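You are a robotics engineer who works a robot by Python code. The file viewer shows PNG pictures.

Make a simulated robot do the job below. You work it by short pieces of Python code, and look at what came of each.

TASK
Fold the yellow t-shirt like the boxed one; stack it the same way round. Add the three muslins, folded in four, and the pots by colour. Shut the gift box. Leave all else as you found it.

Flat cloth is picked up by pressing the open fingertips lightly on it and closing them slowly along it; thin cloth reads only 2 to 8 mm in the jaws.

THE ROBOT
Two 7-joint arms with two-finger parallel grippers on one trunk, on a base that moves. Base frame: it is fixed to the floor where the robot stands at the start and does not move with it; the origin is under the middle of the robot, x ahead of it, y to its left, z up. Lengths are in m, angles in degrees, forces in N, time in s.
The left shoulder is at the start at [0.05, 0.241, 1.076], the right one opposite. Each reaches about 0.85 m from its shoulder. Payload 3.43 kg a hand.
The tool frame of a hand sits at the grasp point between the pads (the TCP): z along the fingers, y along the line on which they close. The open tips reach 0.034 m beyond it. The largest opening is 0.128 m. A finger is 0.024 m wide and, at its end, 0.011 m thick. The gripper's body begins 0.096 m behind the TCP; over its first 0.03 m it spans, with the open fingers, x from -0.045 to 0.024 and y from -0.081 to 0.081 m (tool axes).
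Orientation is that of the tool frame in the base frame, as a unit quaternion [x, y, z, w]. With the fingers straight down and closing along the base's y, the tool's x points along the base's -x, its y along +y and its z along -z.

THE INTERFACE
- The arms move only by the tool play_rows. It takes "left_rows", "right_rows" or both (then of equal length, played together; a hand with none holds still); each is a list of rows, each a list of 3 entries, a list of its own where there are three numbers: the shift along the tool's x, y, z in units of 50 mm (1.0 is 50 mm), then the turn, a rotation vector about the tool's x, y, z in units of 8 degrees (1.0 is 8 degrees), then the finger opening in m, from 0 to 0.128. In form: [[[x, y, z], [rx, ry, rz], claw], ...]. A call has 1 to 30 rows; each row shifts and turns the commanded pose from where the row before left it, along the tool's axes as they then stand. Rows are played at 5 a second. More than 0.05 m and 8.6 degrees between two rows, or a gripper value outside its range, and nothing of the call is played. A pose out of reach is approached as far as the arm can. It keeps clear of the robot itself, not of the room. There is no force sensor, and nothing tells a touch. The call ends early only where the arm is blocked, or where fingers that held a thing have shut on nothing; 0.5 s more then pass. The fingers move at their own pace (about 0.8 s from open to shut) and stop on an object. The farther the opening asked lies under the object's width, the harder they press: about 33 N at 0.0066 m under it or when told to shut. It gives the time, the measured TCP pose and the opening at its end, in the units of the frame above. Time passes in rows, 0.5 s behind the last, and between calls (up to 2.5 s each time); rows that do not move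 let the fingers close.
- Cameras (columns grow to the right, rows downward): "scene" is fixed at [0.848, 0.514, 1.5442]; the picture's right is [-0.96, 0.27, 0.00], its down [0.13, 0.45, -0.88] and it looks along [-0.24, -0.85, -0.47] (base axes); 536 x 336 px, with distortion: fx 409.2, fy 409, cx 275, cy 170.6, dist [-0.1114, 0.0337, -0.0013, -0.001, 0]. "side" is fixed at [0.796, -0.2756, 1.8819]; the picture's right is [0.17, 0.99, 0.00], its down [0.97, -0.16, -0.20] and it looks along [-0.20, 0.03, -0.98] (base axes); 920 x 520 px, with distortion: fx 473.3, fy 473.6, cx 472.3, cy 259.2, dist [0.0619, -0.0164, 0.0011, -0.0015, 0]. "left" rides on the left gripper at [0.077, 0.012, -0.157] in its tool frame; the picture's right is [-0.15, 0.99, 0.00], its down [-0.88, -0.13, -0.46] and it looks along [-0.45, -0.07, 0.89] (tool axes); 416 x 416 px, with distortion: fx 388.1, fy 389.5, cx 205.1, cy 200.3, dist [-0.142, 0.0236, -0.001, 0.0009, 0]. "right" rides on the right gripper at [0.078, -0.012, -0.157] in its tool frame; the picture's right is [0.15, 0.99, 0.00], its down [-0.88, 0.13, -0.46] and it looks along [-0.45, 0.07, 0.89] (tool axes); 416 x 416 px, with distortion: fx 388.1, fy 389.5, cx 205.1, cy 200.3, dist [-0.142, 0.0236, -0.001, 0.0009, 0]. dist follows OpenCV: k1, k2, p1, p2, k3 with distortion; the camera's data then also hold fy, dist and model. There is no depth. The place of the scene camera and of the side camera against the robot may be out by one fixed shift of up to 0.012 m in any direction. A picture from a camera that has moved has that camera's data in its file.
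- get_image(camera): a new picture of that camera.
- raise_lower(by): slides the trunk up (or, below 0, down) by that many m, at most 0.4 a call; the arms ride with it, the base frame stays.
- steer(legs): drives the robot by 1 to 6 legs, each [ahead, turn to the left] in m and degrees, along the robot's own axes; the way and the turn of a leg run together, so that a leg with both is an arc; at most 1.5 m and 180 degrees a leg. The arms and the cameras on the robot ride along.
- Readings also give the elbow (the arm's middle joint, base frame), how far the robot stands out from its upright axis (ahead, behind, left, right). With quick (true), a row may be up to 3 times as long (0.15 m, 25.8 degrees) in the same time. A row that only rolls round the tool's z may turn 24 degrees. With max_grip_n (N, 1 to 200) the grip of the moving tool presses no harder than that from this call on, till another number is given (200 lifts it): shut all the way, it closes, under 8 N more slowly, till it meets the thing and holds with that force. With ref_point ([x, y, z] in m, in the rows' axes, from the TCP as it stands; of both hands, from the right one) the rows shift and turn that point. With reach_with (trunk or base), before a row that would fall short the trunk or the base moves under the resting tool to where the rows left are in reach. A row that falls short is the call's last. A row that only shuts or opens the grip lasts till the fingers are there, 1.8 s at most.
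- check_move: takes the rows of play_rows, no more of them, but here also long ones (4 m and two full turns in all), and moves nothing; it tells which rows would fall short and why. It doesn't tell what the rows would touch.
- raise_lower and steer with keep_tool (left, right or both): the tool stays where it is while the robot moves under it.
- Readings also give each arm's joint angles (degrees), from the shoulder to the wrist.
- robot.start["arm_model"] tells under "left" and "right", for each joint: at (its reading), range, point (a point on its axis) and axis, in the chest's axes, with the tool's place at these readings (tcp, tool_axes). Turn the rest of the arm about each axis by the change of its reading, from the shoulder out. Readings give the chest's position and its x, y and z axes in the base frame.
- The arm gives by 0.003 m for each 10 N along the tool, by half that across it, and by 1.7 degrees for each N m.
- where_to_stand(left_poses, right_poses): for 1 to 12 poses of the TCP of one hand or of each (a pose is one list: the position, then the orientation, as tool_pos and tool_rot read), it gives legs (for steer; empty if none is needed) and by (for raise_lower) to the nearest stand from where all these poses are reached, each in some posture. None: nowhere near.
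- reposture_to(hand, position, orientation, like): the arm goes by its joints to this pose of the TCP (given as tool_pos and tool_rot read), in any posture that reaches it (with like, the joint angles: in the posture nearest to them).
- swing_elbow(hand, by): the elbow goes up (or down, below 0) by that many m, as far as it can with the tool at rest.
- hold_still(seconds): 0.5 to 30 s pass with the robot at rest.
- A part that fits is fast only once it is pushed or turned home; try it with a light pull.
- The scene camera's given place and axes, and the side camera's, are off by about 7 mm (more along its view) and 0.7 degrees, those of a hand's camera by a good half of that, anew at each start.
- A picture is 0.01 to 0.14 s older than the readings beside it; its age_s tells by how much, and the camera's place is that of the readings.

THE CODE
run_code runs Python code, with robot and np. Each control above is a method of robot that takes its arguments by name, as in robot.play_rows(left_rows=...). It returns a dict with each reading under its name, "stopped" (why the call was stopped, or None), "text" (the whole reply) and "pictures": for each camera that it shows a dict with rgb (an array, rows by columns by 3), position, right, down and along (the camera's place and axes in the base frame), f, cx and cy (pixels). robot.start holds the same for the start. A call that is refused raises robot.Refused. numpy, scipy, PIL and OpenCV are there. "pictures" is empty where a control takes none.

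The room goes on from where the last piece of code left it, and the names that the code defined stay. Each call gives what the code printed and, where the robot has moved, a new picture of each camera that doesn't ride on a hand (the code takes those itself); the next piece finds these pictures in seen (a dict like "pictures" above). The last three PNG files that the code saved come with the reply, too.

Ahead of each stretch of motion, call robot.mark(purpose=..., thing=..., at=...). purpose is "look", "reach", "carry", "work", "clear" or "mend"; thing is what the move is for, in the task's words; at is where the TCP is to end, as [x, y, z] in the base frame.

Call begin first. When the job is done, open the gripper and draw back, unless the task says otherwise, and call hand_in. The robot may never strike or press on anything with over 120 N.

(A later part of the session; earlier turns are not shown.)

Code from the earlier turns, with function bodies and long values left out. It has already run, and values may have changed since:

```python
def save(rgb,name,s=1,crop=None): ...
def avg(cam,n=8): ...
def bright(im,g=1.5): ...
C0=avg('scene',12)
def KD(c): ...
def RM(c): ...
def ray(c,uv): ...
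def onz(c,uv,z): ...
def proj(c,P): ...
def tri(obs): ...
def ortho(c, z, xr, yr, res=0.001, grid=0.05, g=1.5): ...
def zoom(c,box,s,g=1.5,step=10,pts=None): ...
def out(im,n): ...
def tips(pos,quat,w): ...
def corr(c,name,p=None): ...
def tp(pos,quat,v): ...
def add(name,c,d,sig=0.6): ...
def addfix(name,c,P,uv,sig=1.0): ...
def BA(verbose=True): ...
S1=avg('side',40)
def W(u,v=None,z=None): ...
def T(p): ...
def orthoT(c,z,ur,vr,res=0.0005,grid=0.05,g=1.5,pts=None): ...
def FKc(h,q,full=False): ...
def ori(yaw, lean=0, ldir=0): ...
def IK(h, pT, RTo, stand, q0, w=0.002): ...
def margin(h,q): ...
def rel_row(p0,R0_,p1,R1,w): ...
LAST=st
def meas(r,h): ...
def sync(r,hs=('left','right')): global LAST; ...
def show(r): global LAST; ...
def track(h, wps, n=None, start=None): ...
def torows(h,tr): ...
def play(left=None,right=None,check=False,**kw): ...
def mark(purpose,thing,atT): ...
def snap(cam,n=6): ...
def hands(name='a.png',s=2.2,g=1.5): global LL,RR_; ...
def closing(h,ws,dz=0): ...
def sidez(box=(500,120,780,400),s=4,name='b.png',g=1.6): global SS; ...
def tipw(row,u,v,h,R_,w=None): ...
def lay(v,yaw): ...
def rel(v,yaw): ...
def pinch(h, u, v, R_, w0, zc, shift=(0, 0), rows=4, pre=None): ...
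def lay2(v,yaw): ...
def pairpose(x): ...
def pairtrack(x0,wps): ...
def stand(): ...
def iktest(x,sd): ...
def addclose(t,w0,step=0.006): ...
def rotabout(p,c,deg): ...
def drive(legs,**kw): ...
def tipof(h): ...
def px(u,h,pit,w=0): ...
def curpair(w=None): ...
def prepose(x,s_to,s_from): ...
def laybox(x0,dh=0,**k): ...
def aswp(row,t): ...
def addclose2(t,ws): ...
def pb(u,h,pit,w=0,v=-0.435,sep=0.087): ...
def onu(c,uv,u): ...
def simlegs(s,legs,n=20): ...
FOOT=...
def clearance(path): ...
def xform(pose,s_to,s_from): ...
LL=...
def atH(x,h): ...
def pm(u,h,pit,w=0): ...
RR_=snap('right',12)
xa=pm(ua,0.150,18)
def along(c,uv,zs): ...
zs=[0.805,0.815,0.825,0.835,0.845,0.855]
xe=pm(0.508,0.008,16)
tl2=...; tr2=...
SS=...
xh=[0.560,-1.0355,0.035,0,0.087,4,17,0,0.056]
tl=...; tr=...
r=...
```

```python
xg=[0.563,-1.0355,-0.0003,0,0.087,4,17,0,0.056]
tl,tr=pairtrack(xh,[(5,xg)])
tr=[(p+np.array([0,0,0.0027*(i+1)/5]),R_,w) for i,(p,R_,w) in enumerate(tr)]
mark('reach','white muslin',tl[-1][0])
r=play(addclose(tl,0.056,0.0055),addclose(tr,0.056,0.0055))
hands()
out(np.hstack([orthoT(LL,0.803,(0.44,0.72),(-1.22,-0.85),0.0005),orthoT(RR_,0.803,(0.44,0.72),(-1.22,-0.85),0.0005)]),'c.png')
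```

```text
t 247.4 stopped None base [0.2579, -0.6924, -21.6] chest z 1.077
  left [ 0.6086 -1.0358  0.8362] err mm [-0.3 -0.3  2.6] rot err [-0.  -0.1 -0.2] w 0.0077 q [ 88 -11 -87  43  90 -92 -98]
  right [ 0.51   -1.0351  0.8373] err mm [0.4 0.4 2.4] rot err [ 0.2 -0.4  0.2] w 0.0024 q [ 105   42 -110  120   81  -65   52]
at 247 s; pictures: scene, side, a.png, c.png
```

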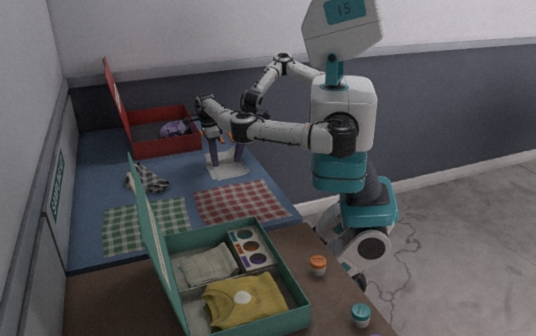

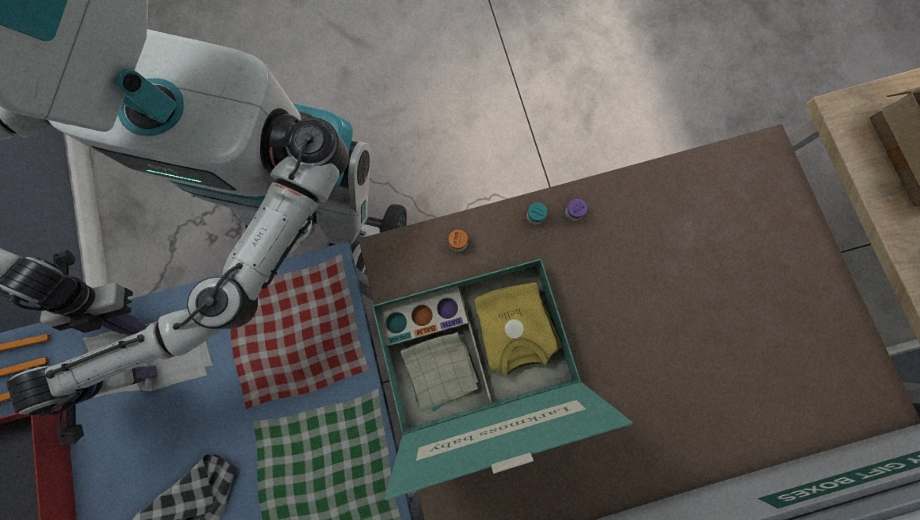

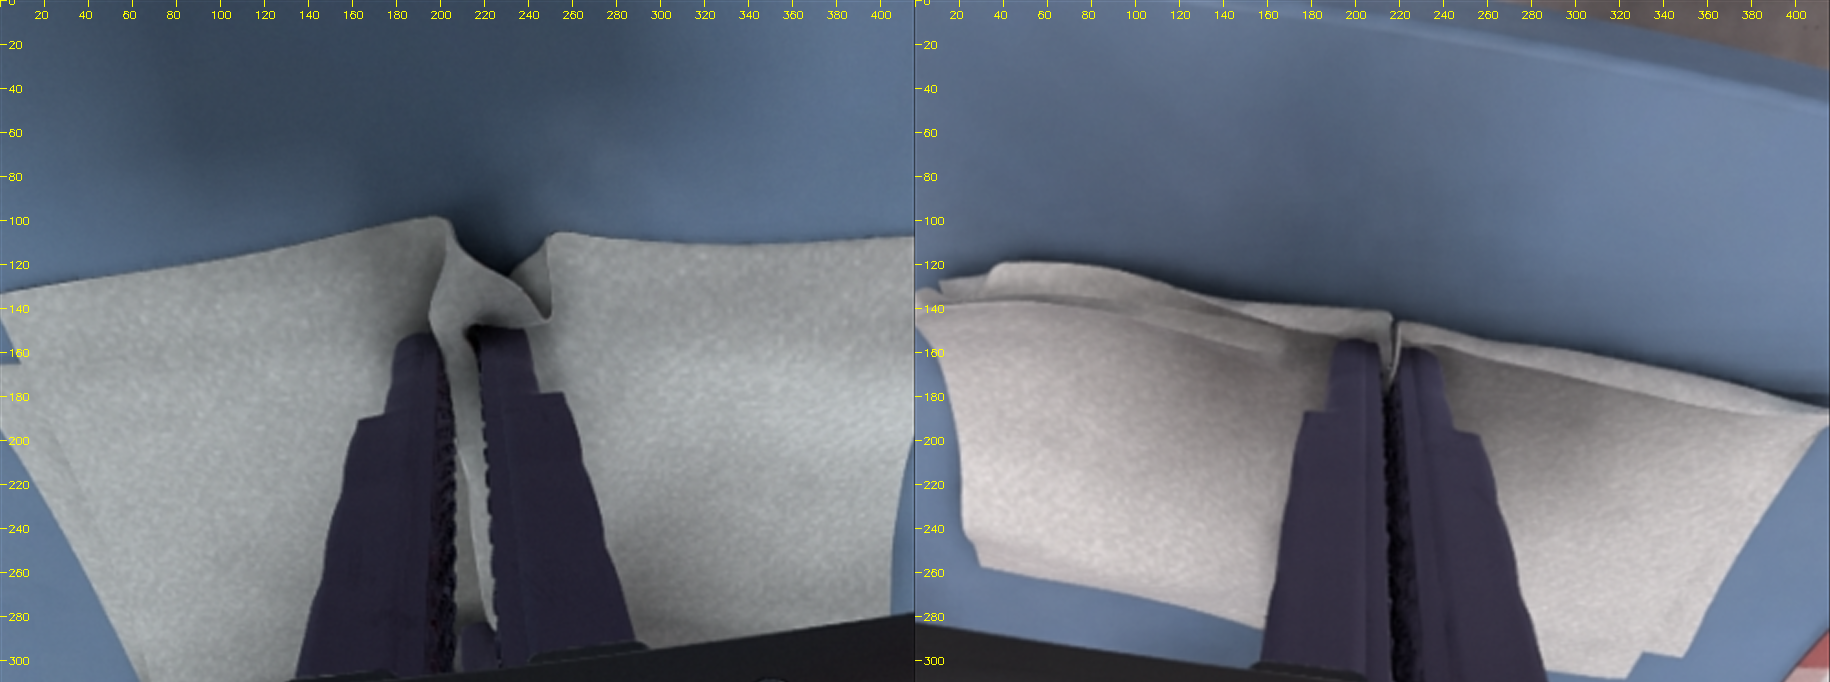

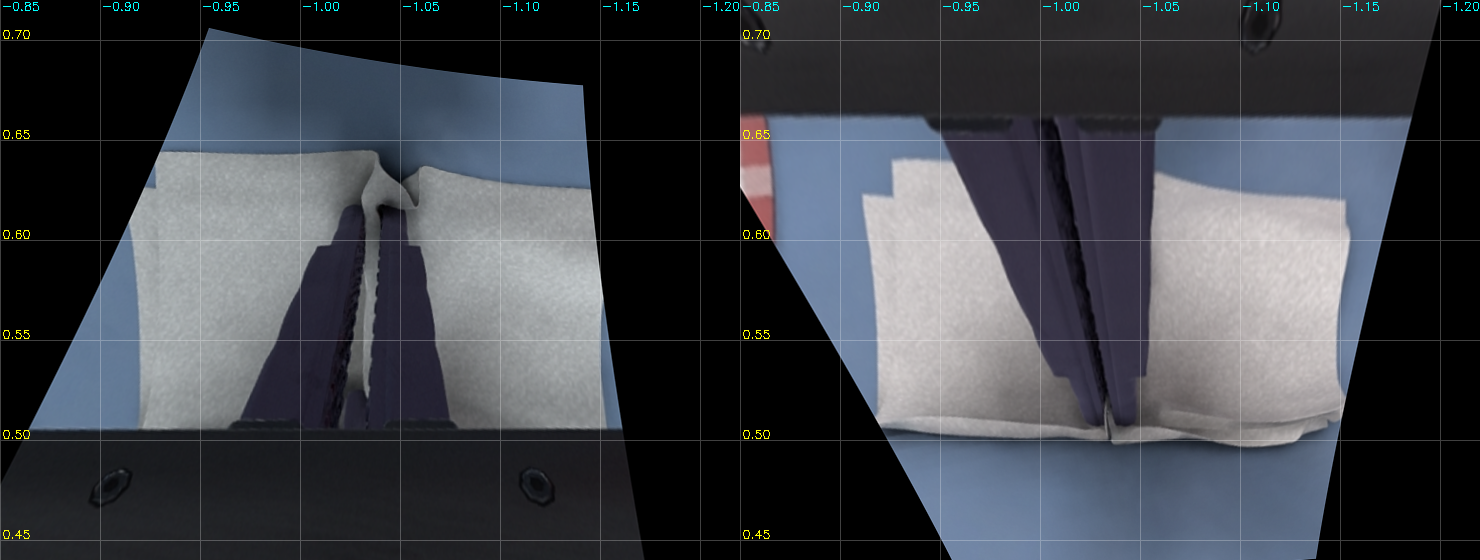

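```python
s_now=stand()
for legs in ([[0.055,45]],[[0.05,52]],[[0,30],[0.06,15]]):
    P=simlegs(s_now,legs);s_to=tuple(P[-1])+(s_now[3],)
    print(legs,np.round(s_to,3),'clear',round(clearance(P),3))
    for x in (pb(0.76,0.222,16),pb(0.853,0.126,25),pb(0.738,0.032,8)): iktest(x,s_to)
    q0=np.array([100,30,-100,85,100,-85,0.])
    for nm,(u,v,z) in dict(purple=(0.507,-0.033,0.86),teal=(0.491,-0.124,0.86),orange=(0.504,-0.317,0.86),hp=(0.65,-0.38,0.89),ht=(0.65,-0.496,0.89)).items():
        for yw in(0,90):
            q=IK('left',(u,v,z),ori(yw),s_to,q0,0.001);print('   ',nm,yw,q[0].round(0),round(q[1],4),round(margin('left',q[0])))
```

```text
[[0.055, 45]] [ 0.235 -0.721 17.2    1.077] clear 0.018
   left [114.  31. -93.  66. 111. -88. -72.] 0.0 m 27 [ 0.41 -0.26  1.19]
   right [117.  -6. -95.  52. 103. -87. -16.] 0.0 m 17 [ 0.6  -0.81  1.21]
   left [ 95.  25. -81.  57.  93. -75. -78.] 0.0 m 40 [ 0.45 -0.28  1.1 ]
   right [102.  -5. -93.  49.  82. -77. -19.] 0.0 m 18 [ 0.63 -0.8   1.14]
   left [ 92.  35. -90.  74.  99. -80. -70.] 0.0 m 35 [ 0.42 -0.24  1.09]
   right [ 95.  -1. -94.  64.  90. -77.  -8.] 0.0 m 22 [ 0.64 -0.82  1.1 ]
    purple 0 [ 129.   73. -137.   92.   90.  -79. -172.] 0.0549 0
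    purple 90 [ 100.   71. -100.   66.   93.  -90. -113.] 0.0 25
    teal 0 [ 111.   79. -111.  101.   90.  -89. -172.] 0.0245 0
    teal 90 [100.  80. -98.  93.  92. -92. -94.] 0.0 23
    orange 0 [ 102.   70. -100.  121.   94.  -89. -146.] 0.0 23
    orange 90 [ 103.   70. -102.  121.   94.  -89.  -56.] 0.0 23
    hp 0 [ 104.   40. -101.   92.  100.  -88. -146.] 0.0 26
    hp 90 [ 106.   40. -103.   92.  102.  -86.  -56.] 0.0 29
    ht 0 [ 105.   26. -100.   95.  103.  -85. -130.] 0.0 30
    ht 90 [ 106.   26. -102.   95.  104.  -84.  -40.] 0.0 31
[[0.05, 52]] [ 0.23  -0.718 24.2    1.077] clear 0.019
   left [111.  17. -91.  52. 111. -89. -79.] 0.0 m 26 [ 0.4  -0.29  1.19]
   right [119.   6. -98.  64. 104. -86. -10.] 0.0 m 29 [ 0.63 -0.82  1.22]
   left [ 95.   9. -79.  39.  94. -75. -87.] 0.0 m 32 [ 0.45 -0.33  1.11]
   right [104.   8. -97.  62.  82. -77. -12.] 0.0 m 31 [ 0.66 -0.81  1.15]
   left [ 91.  21. -89.  62. 100. -81. -75.] 0.0 m 34 [ 0.41 -0.27  1.08]
   right [ 96.  10. -96.  74.  90. -76.  -2.] 0.0 m 33 [ 0.67 -0.82  1.11]
    purple 0 [ 112.   63. -119.   87.   90.  -79. -172.] 0.0561 0
    purple 90 [  98.   57. -101.   58.   96.  -89. -114.] 0.0 26
    teal 0 [ 100.   67. -100.   95.   90.  -89. -172.] 0.0248 0
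    teal 90 [ 101.   66. -102.   86.   95.  -89.  -95.] 0.0 26
    orange 0 [ 102.   57. -101.  114.   96.  -87. -148.] 0.0 24
    orange 90 [ 103.   57. -103.  114.   96.  -86.  -58.] 0.0 29
    hp 0 [ 102.   27.  -99.   82.  101.  -88. -150.] 0.0 22
    hp 90 [ 104.   27. -103.   82.  103.  -86.  -61.] 0.0 29
    ht 0 [ 103.   15.  -99.   85.  103.  -86. -135.] 0.0 29
    ht 90 [ 105.   15. -101.   85.  105.  -84.  -46.] 0.0 31
[[0, 30], [0.06, 15]] [ 0.241 -0.706 17.2    1.077] clear 0.024
   left [114.  32. -93.  69. 111. -87. -69.] 0.0 m 28 [ 0.41 -0.25  1.19]
   right [118.  -2. -95.  59. 104. -86. -13.] 0.0 m 21 [ 0.61 -0.81  1.22]
   left [ 95.  26. -81.  61.  93. -75. -75.] 0.0 m 40 [ 0.46 -0.26  1.1 ]
   right [103.  -1. -95.  56.  82. -77. -16.] 0.0 m 22 [ 0.64 -0.81  1.15]
   left [ 92.  35. -90.  78.  99. -79. -66.] 0.0 m 36 [ 0.42 -0.23  1.09]
   right [ 96.   2. -95.  70.  90. -77.  -5.] 0.0 m 25 [ 0.65 -0.82  1.11]
    purple 0 [ 128.   75. -135.   93.   90.  -81. -172.] 0.0502 0
    purple 90 [ 100.   74. -100.   72.   93.  -91. -109.] 0.0 24
    teal 0 [ 106.   81. -105.  103.   90.  -91. -172.] 0.0191 0
    teal 90 [100.  81. -98.  97.  92. -92. -91.] 0.0 23
    orange 0 [ 103.   70. -101.  124.   94.  -89. -143.] 0.0 20
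    orange 90 [ 104.   70. -102.  124.   95.  -88.  -53.] 0.0 20
    hp 0 [ 104.   39. -101.   95.  101.  -88. -143.] 0.0 27
    hp 90 [ 106.   39. -103.   95.  102.  -86.  -53.] 0.0 29
    ht 0 [ 105.   25. -100.   96.  103.  -85. -128.] 0.0 30
    ht 90 [ 106.   25. -102.   96.  104.  -84.  -38.] 0.0 31
at 247 s; pictures: none, as the robot has not moved
```

```python
for legs in ([[0,48]],[[0.025,48]],[[0,30],[0.035,18]],[[0,48],[0.04,0]]):
    P=simlegs(s_now,legs);s_to=tuple(P[-1])+(s_now[3],)
    print(legs,np.round(s_to,3),'clear',round(clearance(P),3))
    for x in (pb(0.76,0.222,16),pb(0.853,0.126,25),pb(0.738,0.032,8)): iktest(x,s_to)
print(FOOT.min(0),FOOT.max(0),LAST['stands out'])
```

```text
[[0, 48]] [ 0.182 -0.716 20.2    1.077] clear 0.024
   left [110.  12. -91.  35. 109. -91. -85.] 0.0 m 24 [ 0.4  -0.33  1.18]
   right [114.  -4. -95.  42. 101. -88. -24.] 0.0 m 19 [ 0.56 -0.79  1.2 ]
   left [  97.   -3.  -75.    9.   92.  -76. -102.] 0.0043 m 7 [ 0.44 -0.4   1.12]
   right [100.  -5. -92.  36.  81. -76. -30.] 0.0 m 18 [ 0.58 -0.78  1.13]
   left [ 91.  17. -88.  48. 100. -82. -81.] 0.0 m 33 [ 0.4  -0.3   1.08]
   right [ 94.   2. -94.  56.  91. -77. -16.] 0.0 m 25 [ 0.6  -0.81  1.1 ]
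[[0.025, 48]] [ 0.206 -0.718 20.2    1.077] clear 0.022
   left [111.  19. -92.  49. 111. -89. -79.] 0.0 m 26 [ 0.4  -0.3   1.18]
   right [116.  -2. -96.  50. 102. -87. -19.] 0.0 m 21 [ 0.59 -0.8   1.21]
   left [ 95.  10. -79.  34.  93. -76. -89.] 0.0 m 32 [ 0.45 -0.34  1.11]
   right [101.  -2. -93.  46.  82. -76. -23.] 0.0 m 21 [ 0.61 -0.79  1.14]
   left [ 91.  24. -89.  59. 100. -81. -76.] 0.0 m 34 [ 0.41 -0.27  1.08]
   right [ 95.   3. -95.  62.  90. -77. -11.] 0.0 m 26 [ 0.63 -0.82  1.1 ]
[[0, 30], [0.035, 18]] [ 0.216 -0.709 20.2    1.077] clear 0.024
   left [112.  21. -92.  54. 111. -88. -76.] 0.0 m 27 [ 0.41 -0.28  1.19]
   right [117.   1. -97.  56. 103. -86. -16.] 0.0 m 24 [ 0.6  -0.81  1.22]
   left [ 95.  13. -79.  42.  93. -75. -84.] 0.0 m 36 [ 0.45 -0.31  1.11]
   right [102.   1. -95.  53.  82. -77. -19.] 0.0 m 24 [ 0.63 -0.8   1.14]
   left [ 91.  25. -89.  64. 100. -80. -73.] 0.0 m 35 [ 0.41 -0.26  1.08]
   right [ 95.   5. -95.  67.  90. -77.  -8.] 0.0 m 28 [ 0.64 -0.82  1.1 ]
[[0, 48], [0.04, 0]] [ 0.219 -0.702 20.2    1.077] clear 0.024
   left [112.  22. -92.  57. 111. -88. -74.] 0.0 m 27 [ 0.41 -0.27  1.19]
   right [118.   2. -97.  59. 104. -86. -15.] 0.0 m 25 [ 0.61 -0.81  1.22]
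   left [ 95.  14. -80.  45.  93. -75. -82.] 0.0 m 37 [ 0.45 -0.3   1.11]
   right [103.   3. -95.  56.  82. -76. -18.] 0.0 m 26 [ 0.63 -0.81  1.14]
   left [ 92.  26. -90.  66.  99. -80. -71.] 0.0 m 35 [ 0.41 -0.25  1.08]
   right [ 96.   7. -96.  70.  90. -77.  -7.] 0.0 m 30 [ 0.64 -0.82  1.11]
[-0.28  -0.235] [0.21  0.235] [0.63, 0.28, 0.3, 0.5]
at 247 s; pictures: none, as the robot has not moved
```

```python
legs=[[0,30],[0.04,18]]
P=simlegs(s_now,legs);s_to=tuple(P[-1])+(s_now[3],)
xg[8]=0;xg[2]=0.001
xcar=prepose([0.76,-0.443,0.223,90,0.087,10,12,16,0],s_to,s_now);print(xcar)
tl,tr=pairtrack(xg,[(3,[0.563,-1.0355,0.008,0,0.087,4,17,0,0]),(8,[0.568,-1.032,0.08,0,0.087,4,17,1,0]),(12,[0.60,-1.01,0.155,7,0.087,5,16,4,0]),(21,xcar)])
r=play(tl,tr,check=True)
if 'every row' in r['text']:
    mark('carry','white muslin',(0.75,-0.443,1.055))
    r=play(tl,tr)
    hands('b.png')
    CC=snap('scene',12)
    c=proj(CC,W((tipof('left')+tipof('right'))/2));out(zoom(CC,(int(c[0])-50,int(c[1])-30,int(c[0])+50,int(c[1])+60),10,1.5),'c.png')
```

```text
[np.float64(0.7397608566070187), np.float64(-0.939357258863699), 0.223, np.float64(42.000000000000014), 0.087, 10, 12, 16, 0]
left rows 21 max step 0.53 max turn 0.69
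right rows 21 max step 0.5 max turn 0.69
every row is in reach
t 252.2 stopped None base [0.2579, -0.6924, -21.6] chest z 1.0774
  left [ 0.7703 -0.9     1.055 ] err mm [ 0.  -0.5 -0.2] rot err [-0.1 -0.1  0.1] w 0.0077 q [105  22 -77  59  97 -95 -71]
  right [ 0.6958 -0.9655  1.0548] err mm [-0.2  0.9 -0.2] rot err [-0.1 -0.1  0.3] w 0.0024 q [117   4 -94  63 102 -85 -13]
at 253 s; pictures: scene, side, b.png, c.png
```

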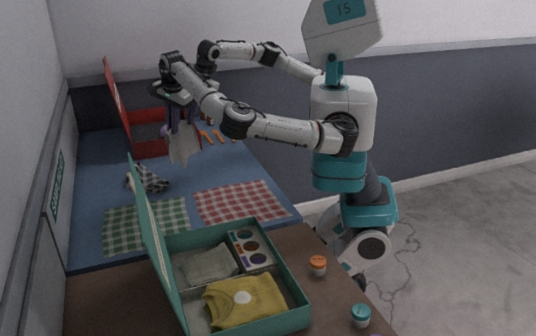

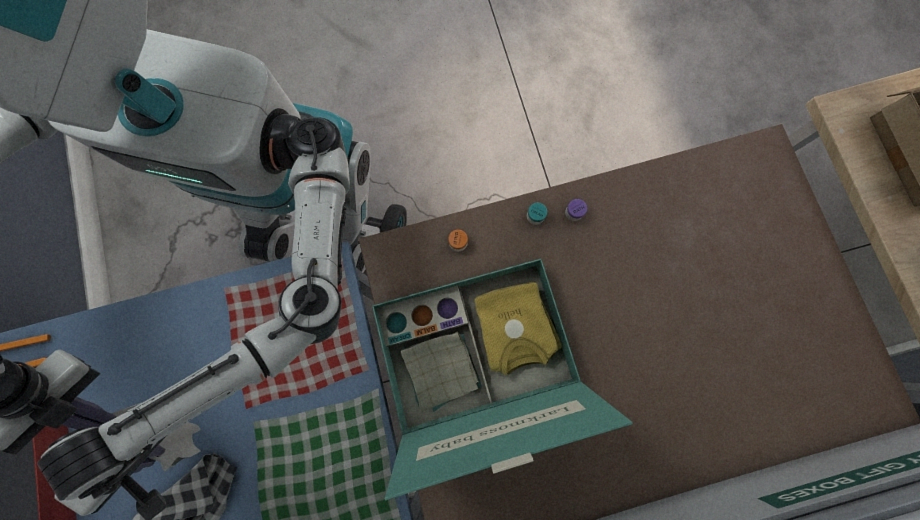

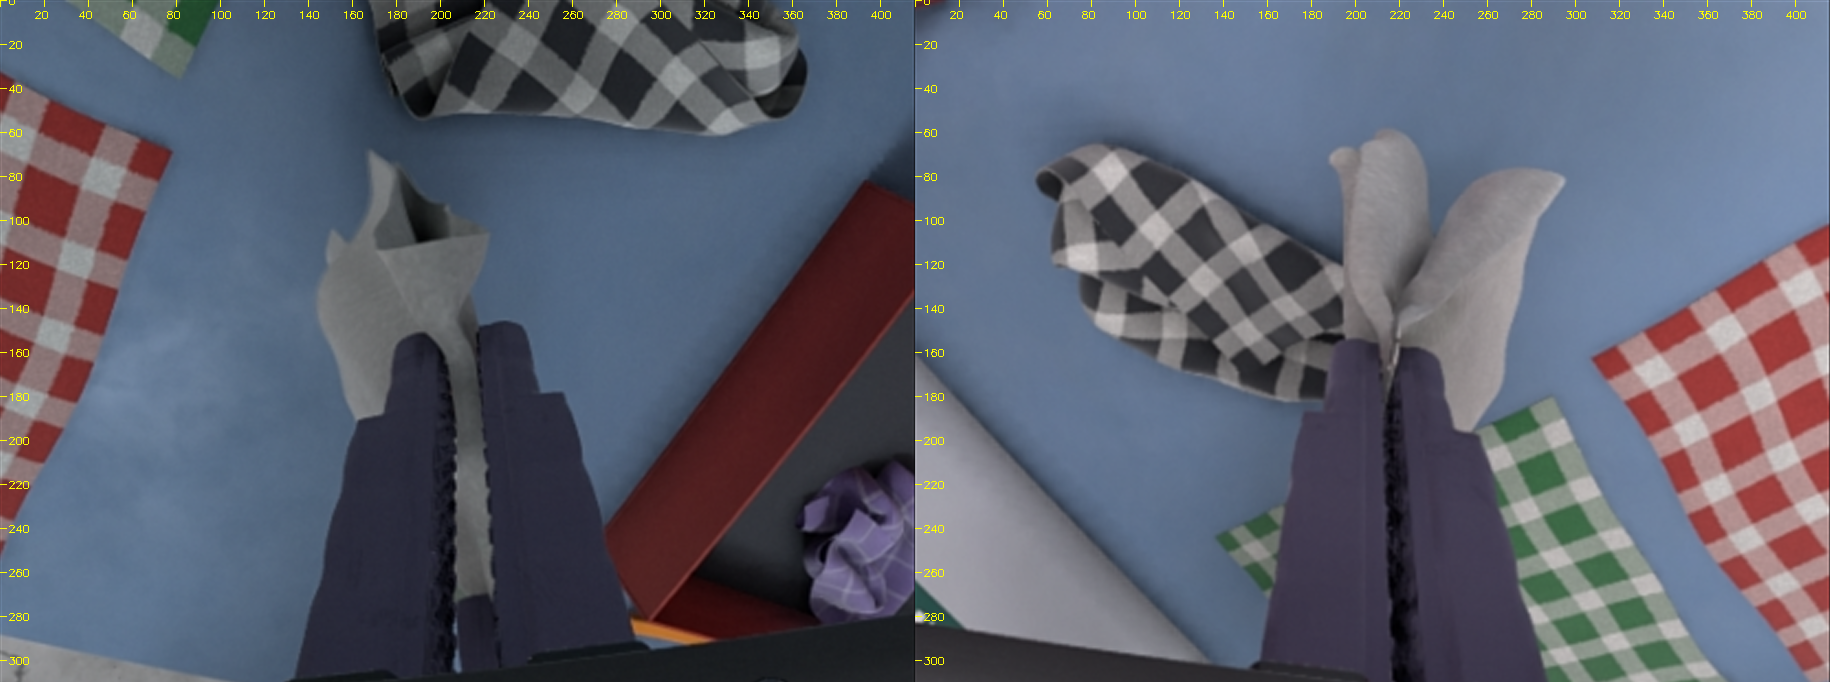

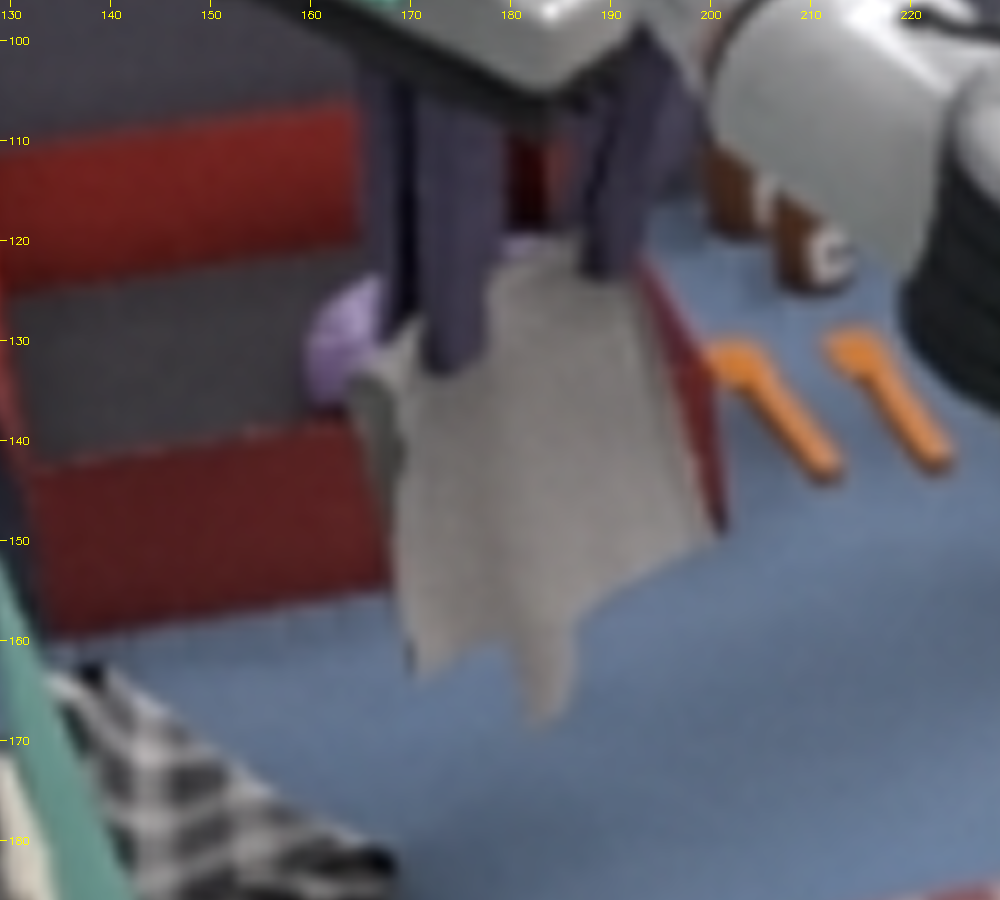

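```python
LL=snap('left',24)
out(zoom(LL,(300,170,416,310),9,1.7,20),'a.png')
CC=snap('scene',30)
out(zoom(C0,(120,95,220,165),14,1.6,10),'b.png')
out(np.hstack([orthoT(S1,0.801,(0.40,1.10),(0.15,0.60),0.0007),orthoT(S1,0.801,(0.40,1.10),(-1.25,-0.53),0.0007)]),'c.png')
```

```text
at 253 s; pictures: a.png, b.png, c.png
```

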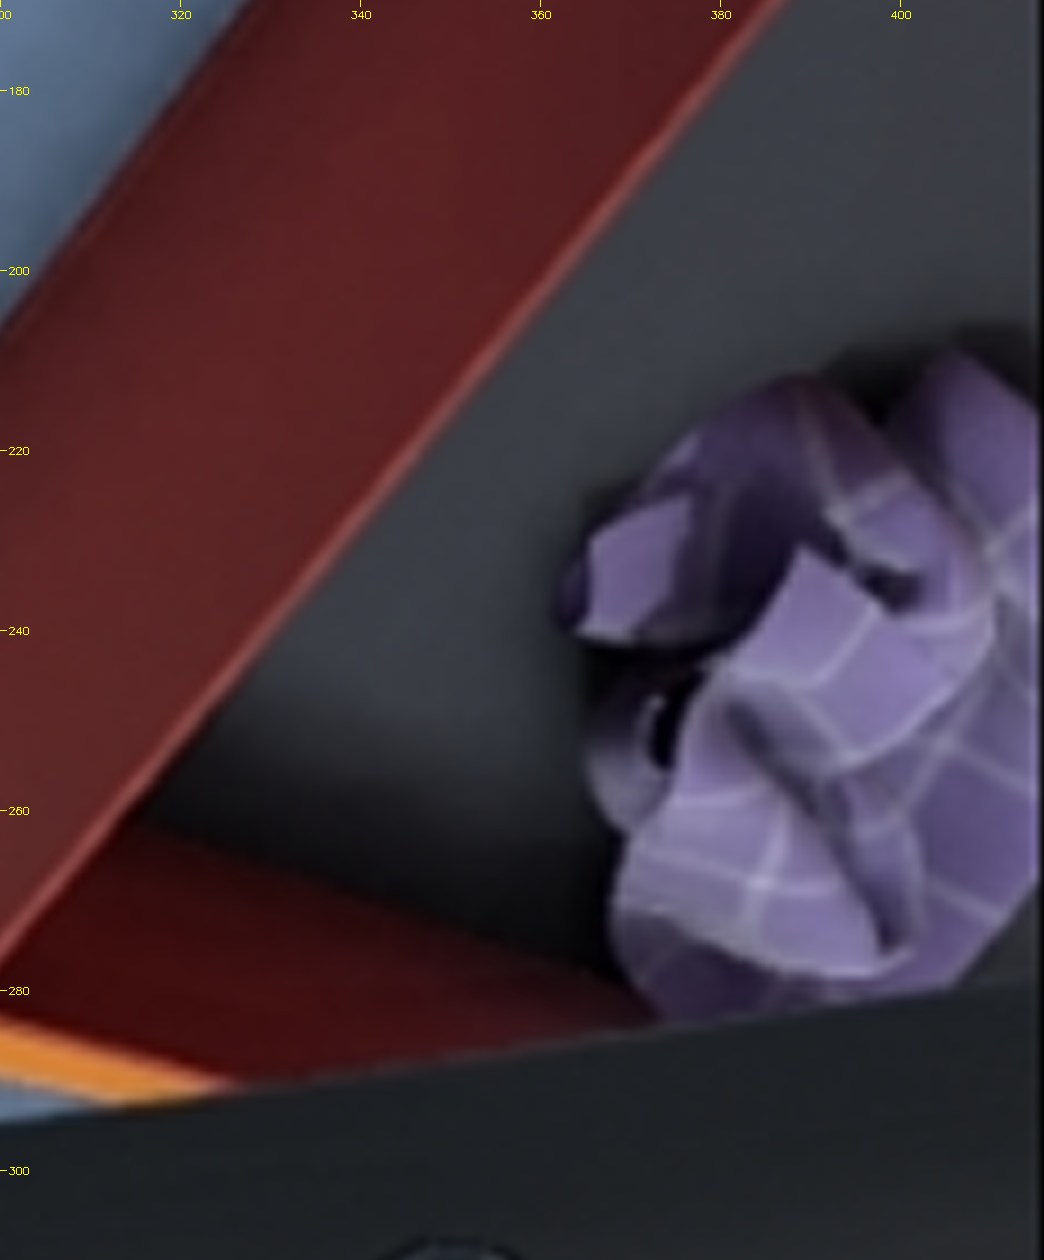

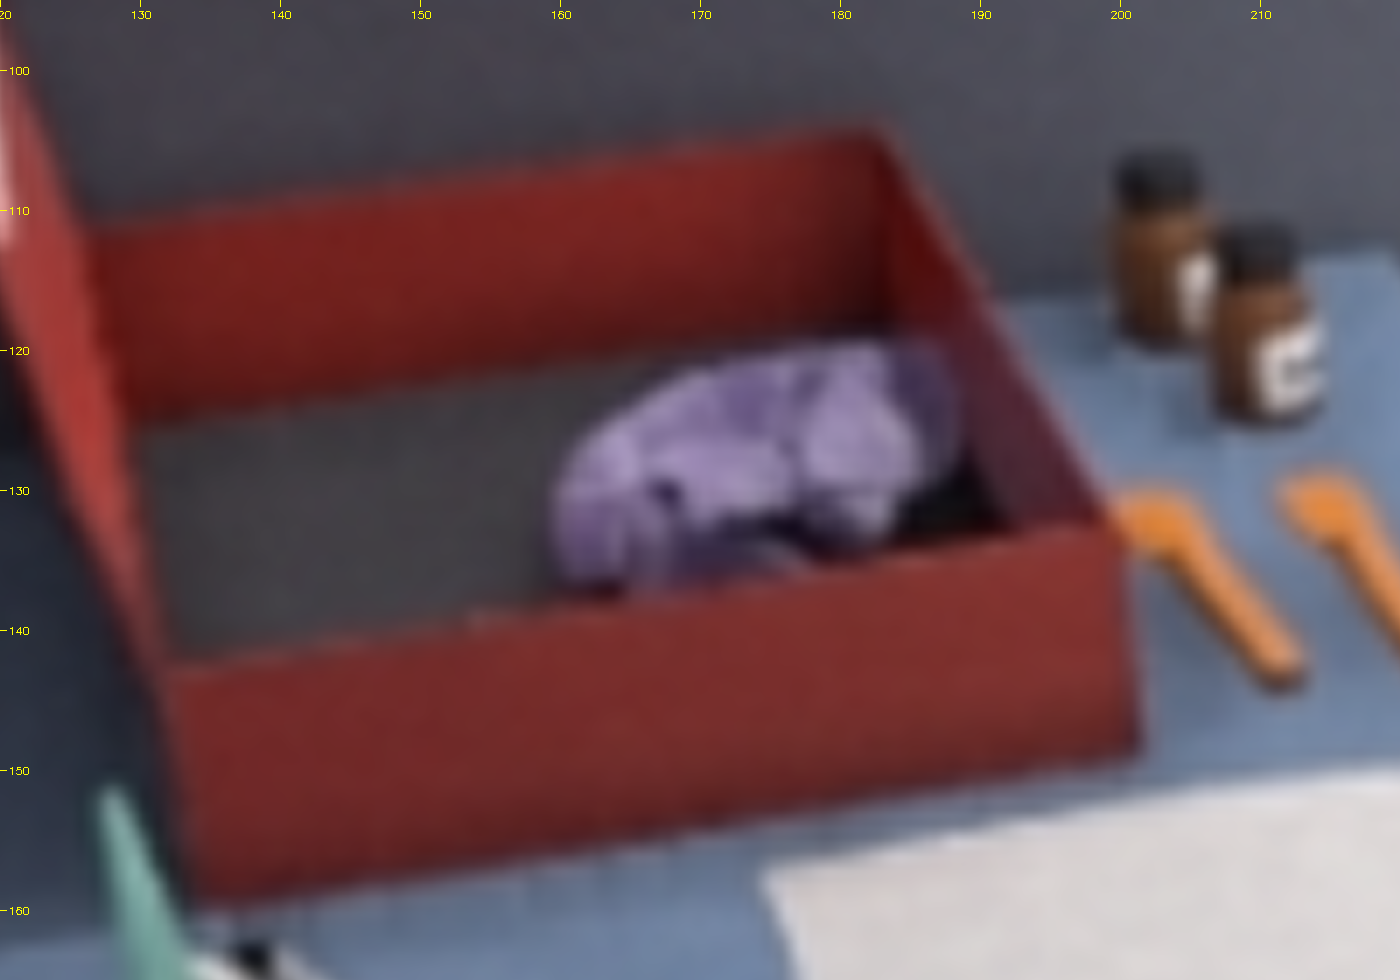

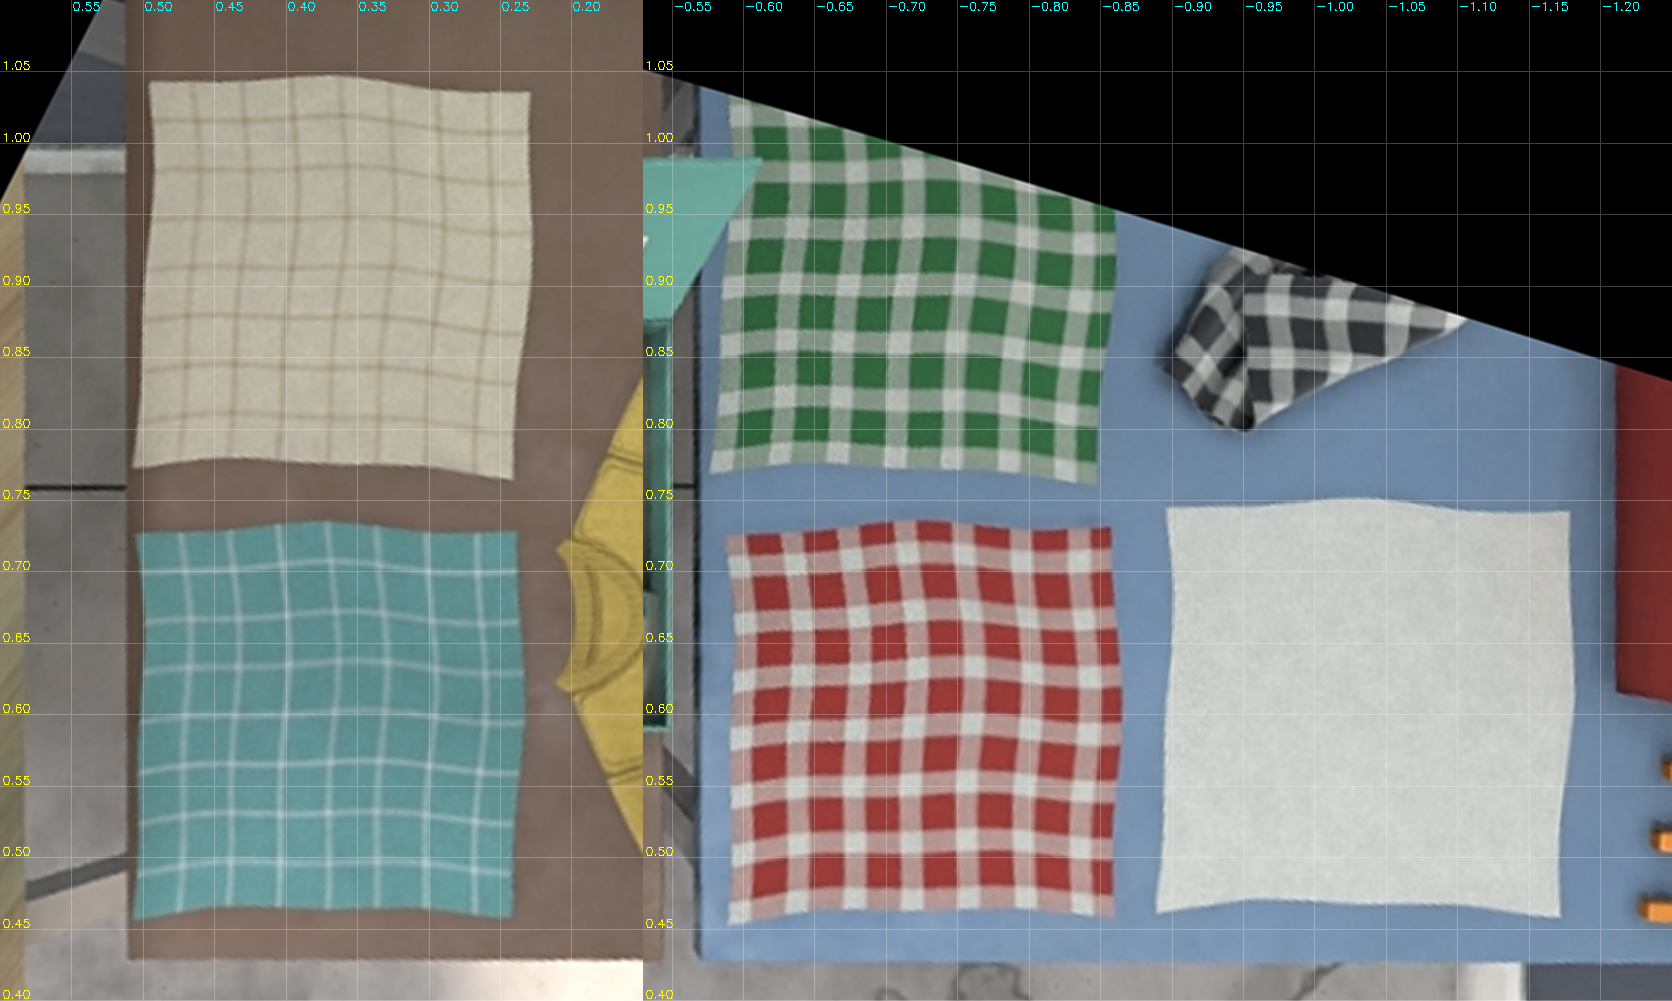

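```python
al=30;dv=np.array([np.cos(np.radians(al)),np.sin(np.radians(al))]);nv=np.array([-dv[1],dv[0]])
cw=np.array([0.637,-1.033])
def pw(s,h,pit,w=0): q=cw+s*dv;return [q[0],q[1],h,al+90,0.087,10,12,pit,w]
x0=list(xcar)
xe=pw(0,0.011,-10)
wps=[(8,[0.60,-1.055,0.185,85,0.087,10,12,4,0]),(16,pw(-0.178,0.136,-8)),(19,pw(-0.165,0.119,-10)),(23,pw(-0.107,0.102,-12)),(26,pw(-0.059,0.071,-12)),(29,pw(-0.022,0.033,-11)),(32,xe)]
tl,tr=pairtrack(x0,wps)
for k,x in wps[::2]: iktest(x,stand())
r=play(tl,tr,check=True)
```

```text
left [115.   2. -95.  66. 111. -87.  -3.] 0.0 m 25 [ 0.58 -0.67  1.21]
   right [ 114.   29. -100.   67.  119.  -93.  -73.] 0.0 m 22 [ 0.28 -1.19  1.19]
   left [106.  -9. -90.  71. 105. -79.  49.] 0.0 m 14 [ 0.56 -0.72  1.16]
   right [ 114.   28. -115.   67.  121. -101. -113.] 0.0 m 14 [ 0.28 -1.19  1.19]
   left [ 97.   6. -90.  78. 100. -77.  40.] 0.0 m 29 [ 0.62 -0.66  1.12]
   right [ 101.    4. -111.   33.  117. -105. -119.] 0.0001 m 10 [ 0.38 -1.1   1.13]
   left [ 90.  12. -90.  78.  93. -76.  34.] 0.0 m 35 [ 0.63 -0.63  1.08]
   right [  90.  -11.  -96.    8.   99. -103. -128.] 0.0117 m 6 [ 0.42 -1.03  1.08]
left rows 32 max step 0.68 max turn 0.92
right rows 32 max step 0.59 max turn 0.92
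right hand would fall short: row 15, 16 (row 15: the arm is stretched; short by 0.027 m and 1.0 degrees; no clear posture reaches the last pose from here; it does with the base 0.1 m ahead and 0.0 to the left; it does with the tool turned by [16.0, -24.0, -6.0] degrees about the base axes; with reach_with the robot looks for a place from which the rows are in reach)
at 253 s; pictures: scene, side
```

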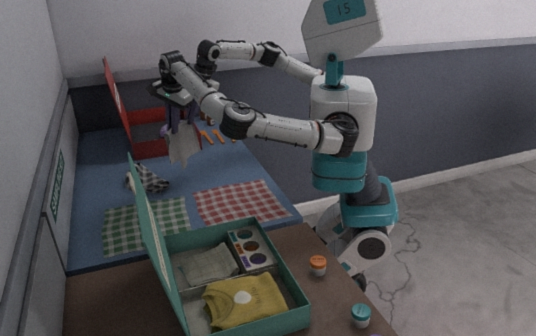

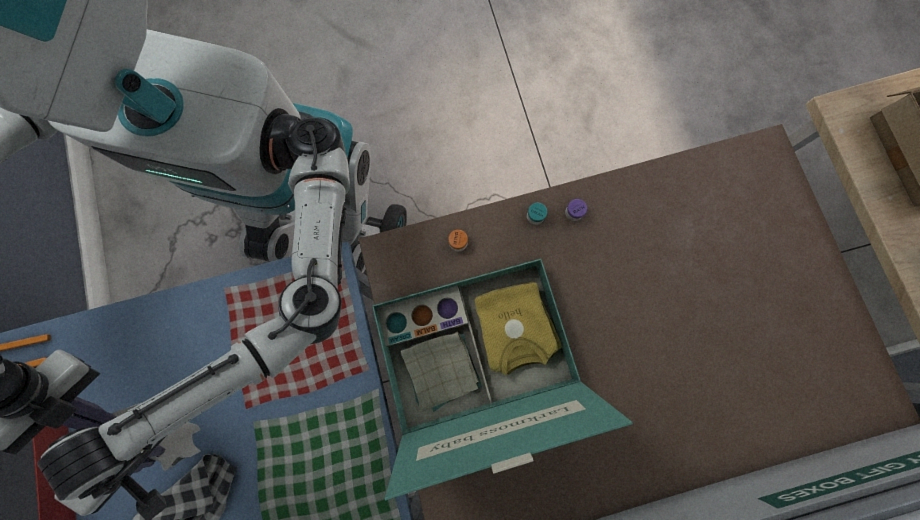

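```python
def pw(s,h,pit,w=0): q=cw+s*dv;return [q[0],q[1],h,al+90,0.087,15,6,pit,w]
xe=pw(0,0.011,-2)
wps=[(8,[0.60,-1.055,0.185,85,0.087,12,10,5,0]),(16,pw(-0.178,0.136,-6)),(19,pw(-0.165,0.119,-8)),(23,pw(-0.107,0.102,-8)),(26,pw(-0.059,0.071,-6)),(29,pw(-0.022,0.033,-3)),(32,xe)]
tl,tr=pairtrack(x0,wps)
for k,x in wps[::2]: iktest(x,stand())
r=play(tl,tr,check=True)
if 'every row' in r['text']:
    mark('mend','white cloth',tl[-1][0])
    r=play(tl[:15],tr[:15]) if False else None
    r=play(tl[1::1][:0]+tl[:16],tr[:16])
    r=play(tl[16:],tr[16:])
    hands()
    out(np.hstack([orthoT(LL,0.806,(0.42,0.72),(-1.22,-0.87),0.0005),orthoT(RR_,0.806,(0.42,0.72),(-1.22,-0.87),0.0005)]),'c.png')
```

```text
left [114.   4. -93.  70. 109. -85.  -1.] 0.0 m 27 [ 0.59 -0.66  1.2 ]
   right [ 115.   29. -100.   70.  118.  -92.  -72.] 0.0 m 23 [ 0.28 -1.19  1.19]
   left [106.  -7. -90.  78.  99. -76.  55.] 0.0 m 16 [ 0.57 -0.72  1.16]
   right [ 116.   32. -113.   76.  116.  -97. -108.] 0.0 m 18 [ 0.26 -1.2   1.19]
   left [ 99.   6. -91.  84.  92. -76.  48.] 0.0 m 29 [ 0.62 -0.66  1.12]
   right [ 104.   15. -107.   55.  113.  -95. -109.] 0.0 m 20 [ 0.35 -1.14  1.15]
   left [ 91.  11. -92.  86.  82. -76.  43.] 0.0 m 34 [ 0.63 -0.63  1.08]
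   right [  94.    6. -100.   42.  105.  -91. -113.] 0.0 m 24 [ 0.38 -1.11  1.09]
left rows 32 max step 0.68 max turn 0.91
right rows 32 max step 0.59 max turn 0.91
every row is in reach
t 256.9 stopped None base [0.2579, -0.6924, -21.6] chest z 1.0774
  left [ 0.4595 -1.075   0.9689] err mm [-0.2 -0.   0.2] rot err [ 0.  -0.2 -0.1] w 0.007 q [105 -10 -84  76  94 -83  56]
  right [ 0.5099 -1.1604  0.9685] err mm [ 0.4  0.6 -1.1] rot err [0.4 0.1 0.2] w 0.0024 q [ 106   37  -92   78  106 -107 -104]
t 260.6 stopped None base [0.2579, -0.6924, -21.6] chest z 1.0778
  left [ 0.6119 -0.9876  0.8435] err mm [ 0.1 -0.4 -0.3] rot err [ 0.  -0.1 -0. ] w 0.007 q [ 93  12 -95  86  84 -74  44]
  right [ 0.6617 -1.0725  0.8446] err mm [ 0.2  0.6 -0.2] rot err [ 0.  -0.5 -0.1] w 0.0024 q [  92    6  -96   43  100  -92 -111]
at 261 s; pictures: scene, side, a.png, c.png
```

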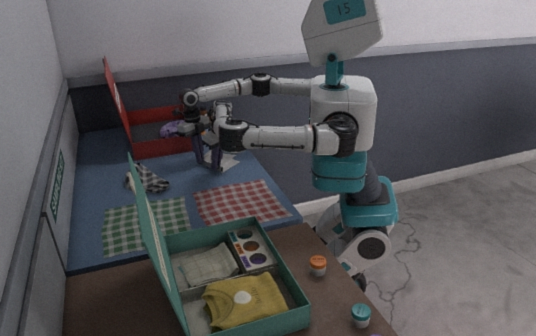

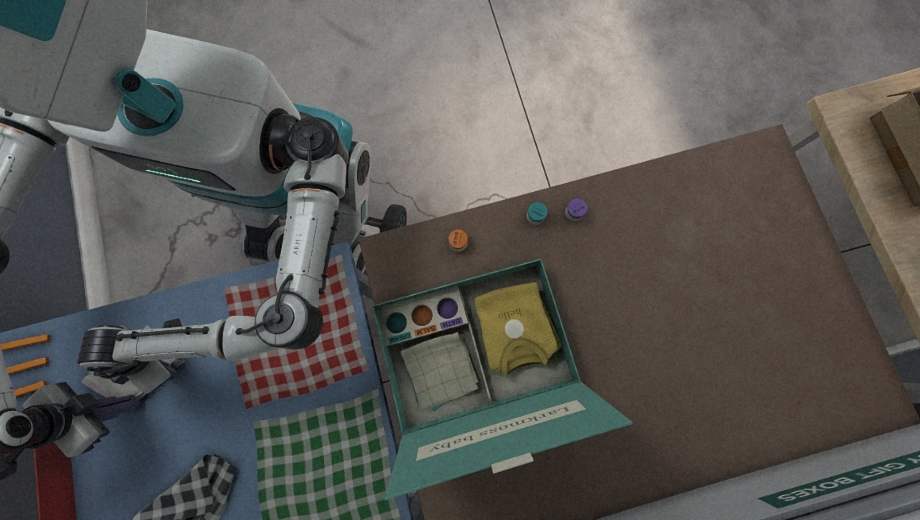

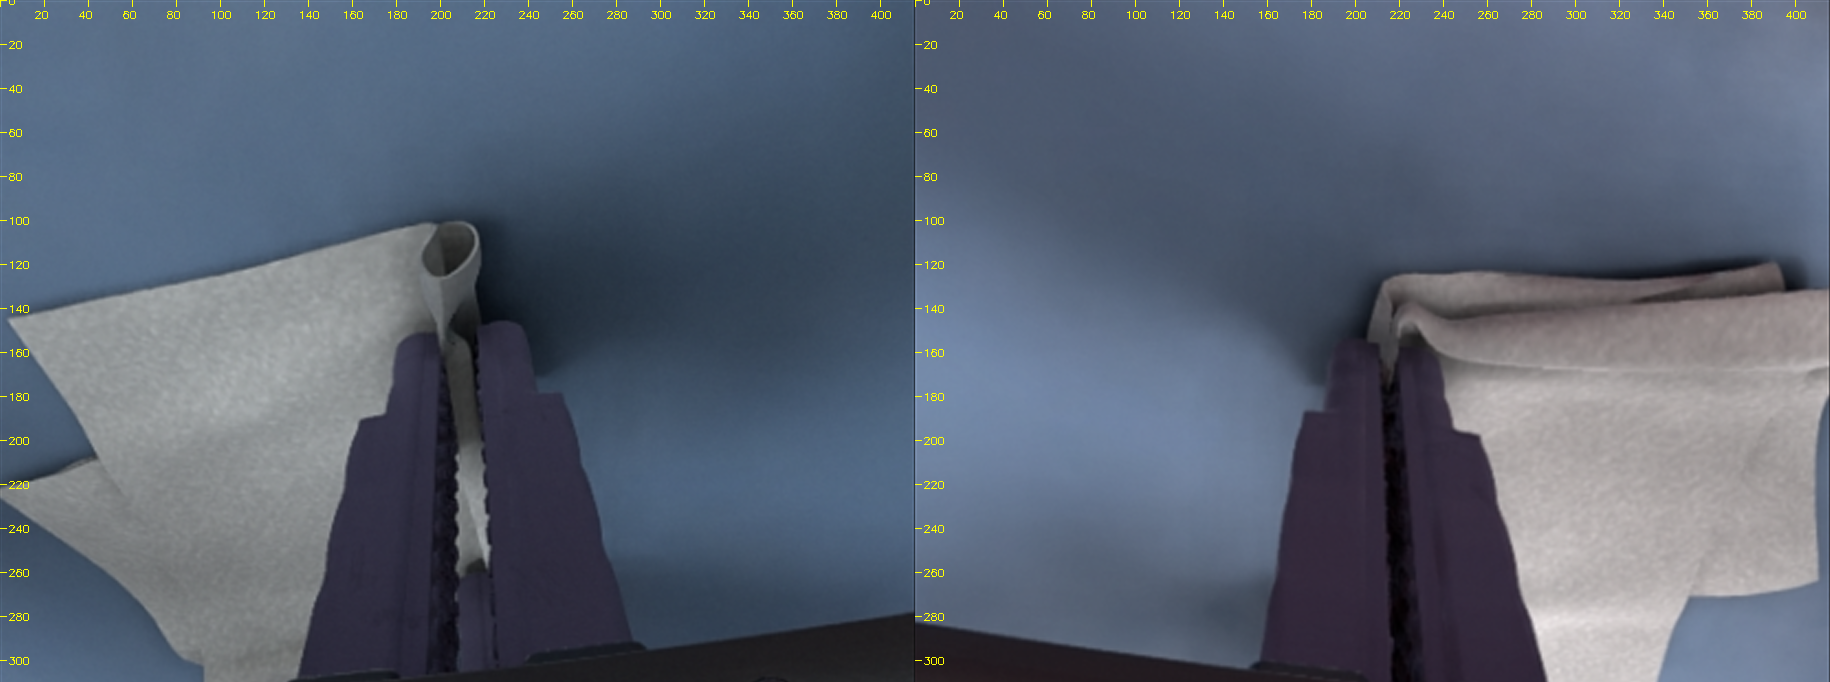

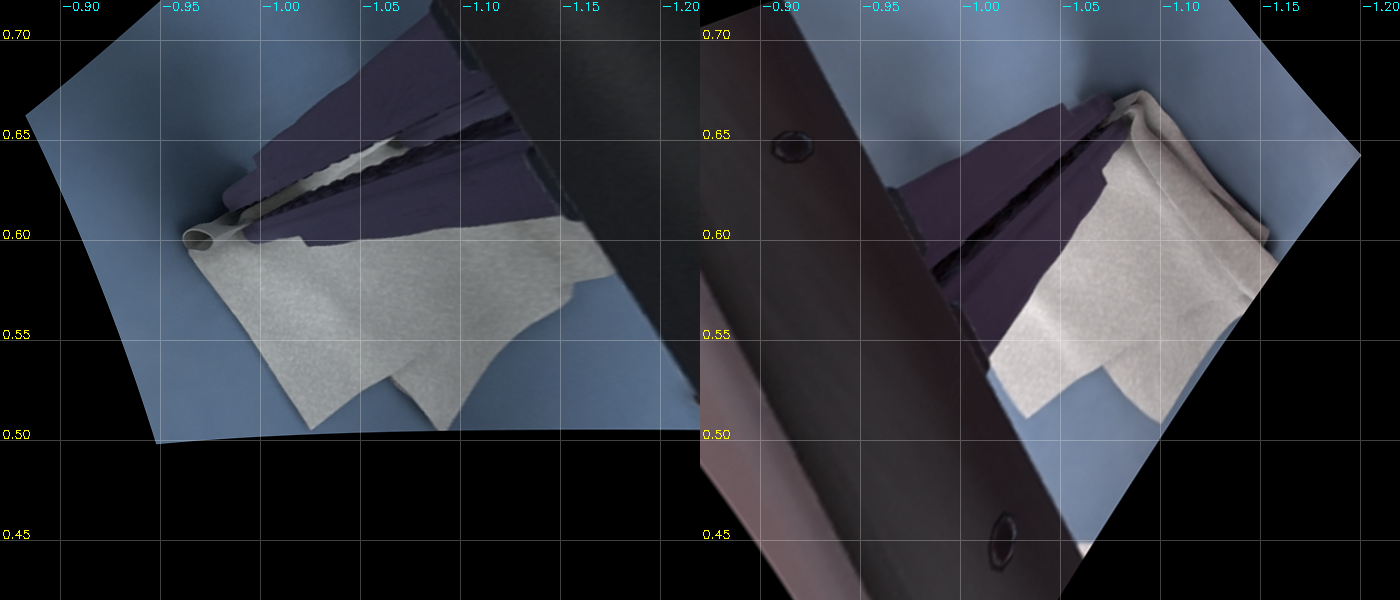

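```python
a,b=pairtrack(xe,[(2,pw(0,0.016,-2,0.026)),(4,pw(0,0.04,-2,0.028)),(30,pw(0,0.04,-2,0.028))])
tl=track('left',[aswp(2,a[1]),aswp(4,a[3]),tipw(8,0.57,-1.0,0.06,ori(100,7,100),0.028),tipw(13,0.533,-1.028,0.04,ori(79),0.028)])
tr=track('right',[aswp(2,b[1]),aswp(4,b[3]),tipw(8,0.645,-1.12,0.11,ori(-68,8,-80),0.03),tipw(13,0.62,-1.21,0.15,ori(-80,15,-110),0.03)])
r=play(tl,tr,check=True)
if 'every row' in r['text']:
    mark('mend','white cloth',tl[-1][0])
    r=play(tl,tr)
    hands()
    out(np.hstack([orthoT(LL,0.803,(0.42,0.72),(-1.22,-0.87),0.0005),orthoT(RR_,0.803,(0.42,0.72),(-1.22,-0.87),0.0005)]),'c.png')
```

```text
left rows 13 max step 0.3 max turn 0.9
right rows 13 max step 0.55 max turn 0.48
every row is in reach
t 263.6 stopped None base [0.2579, -0.6924, -21.6] chest z 1.0767
  left [ 0.5324 -1.028   0.8747] err mm [-0.6 -0.   0.7] rot err [ 0.2 -0.  -0.1] w 0.0266 q [ 96  -9 -92  65  96 -90   0]
  right [ 0.6176 -1.218   0.9827] err mm [ 0.6  0.2 -0.1] rot err [ 0.1 -0.3  0. ] w 0.0301 q [ 102   22  -87   34  105 -102 -112]
at 264 s; pictures: scene, side, a.png, c.png
```

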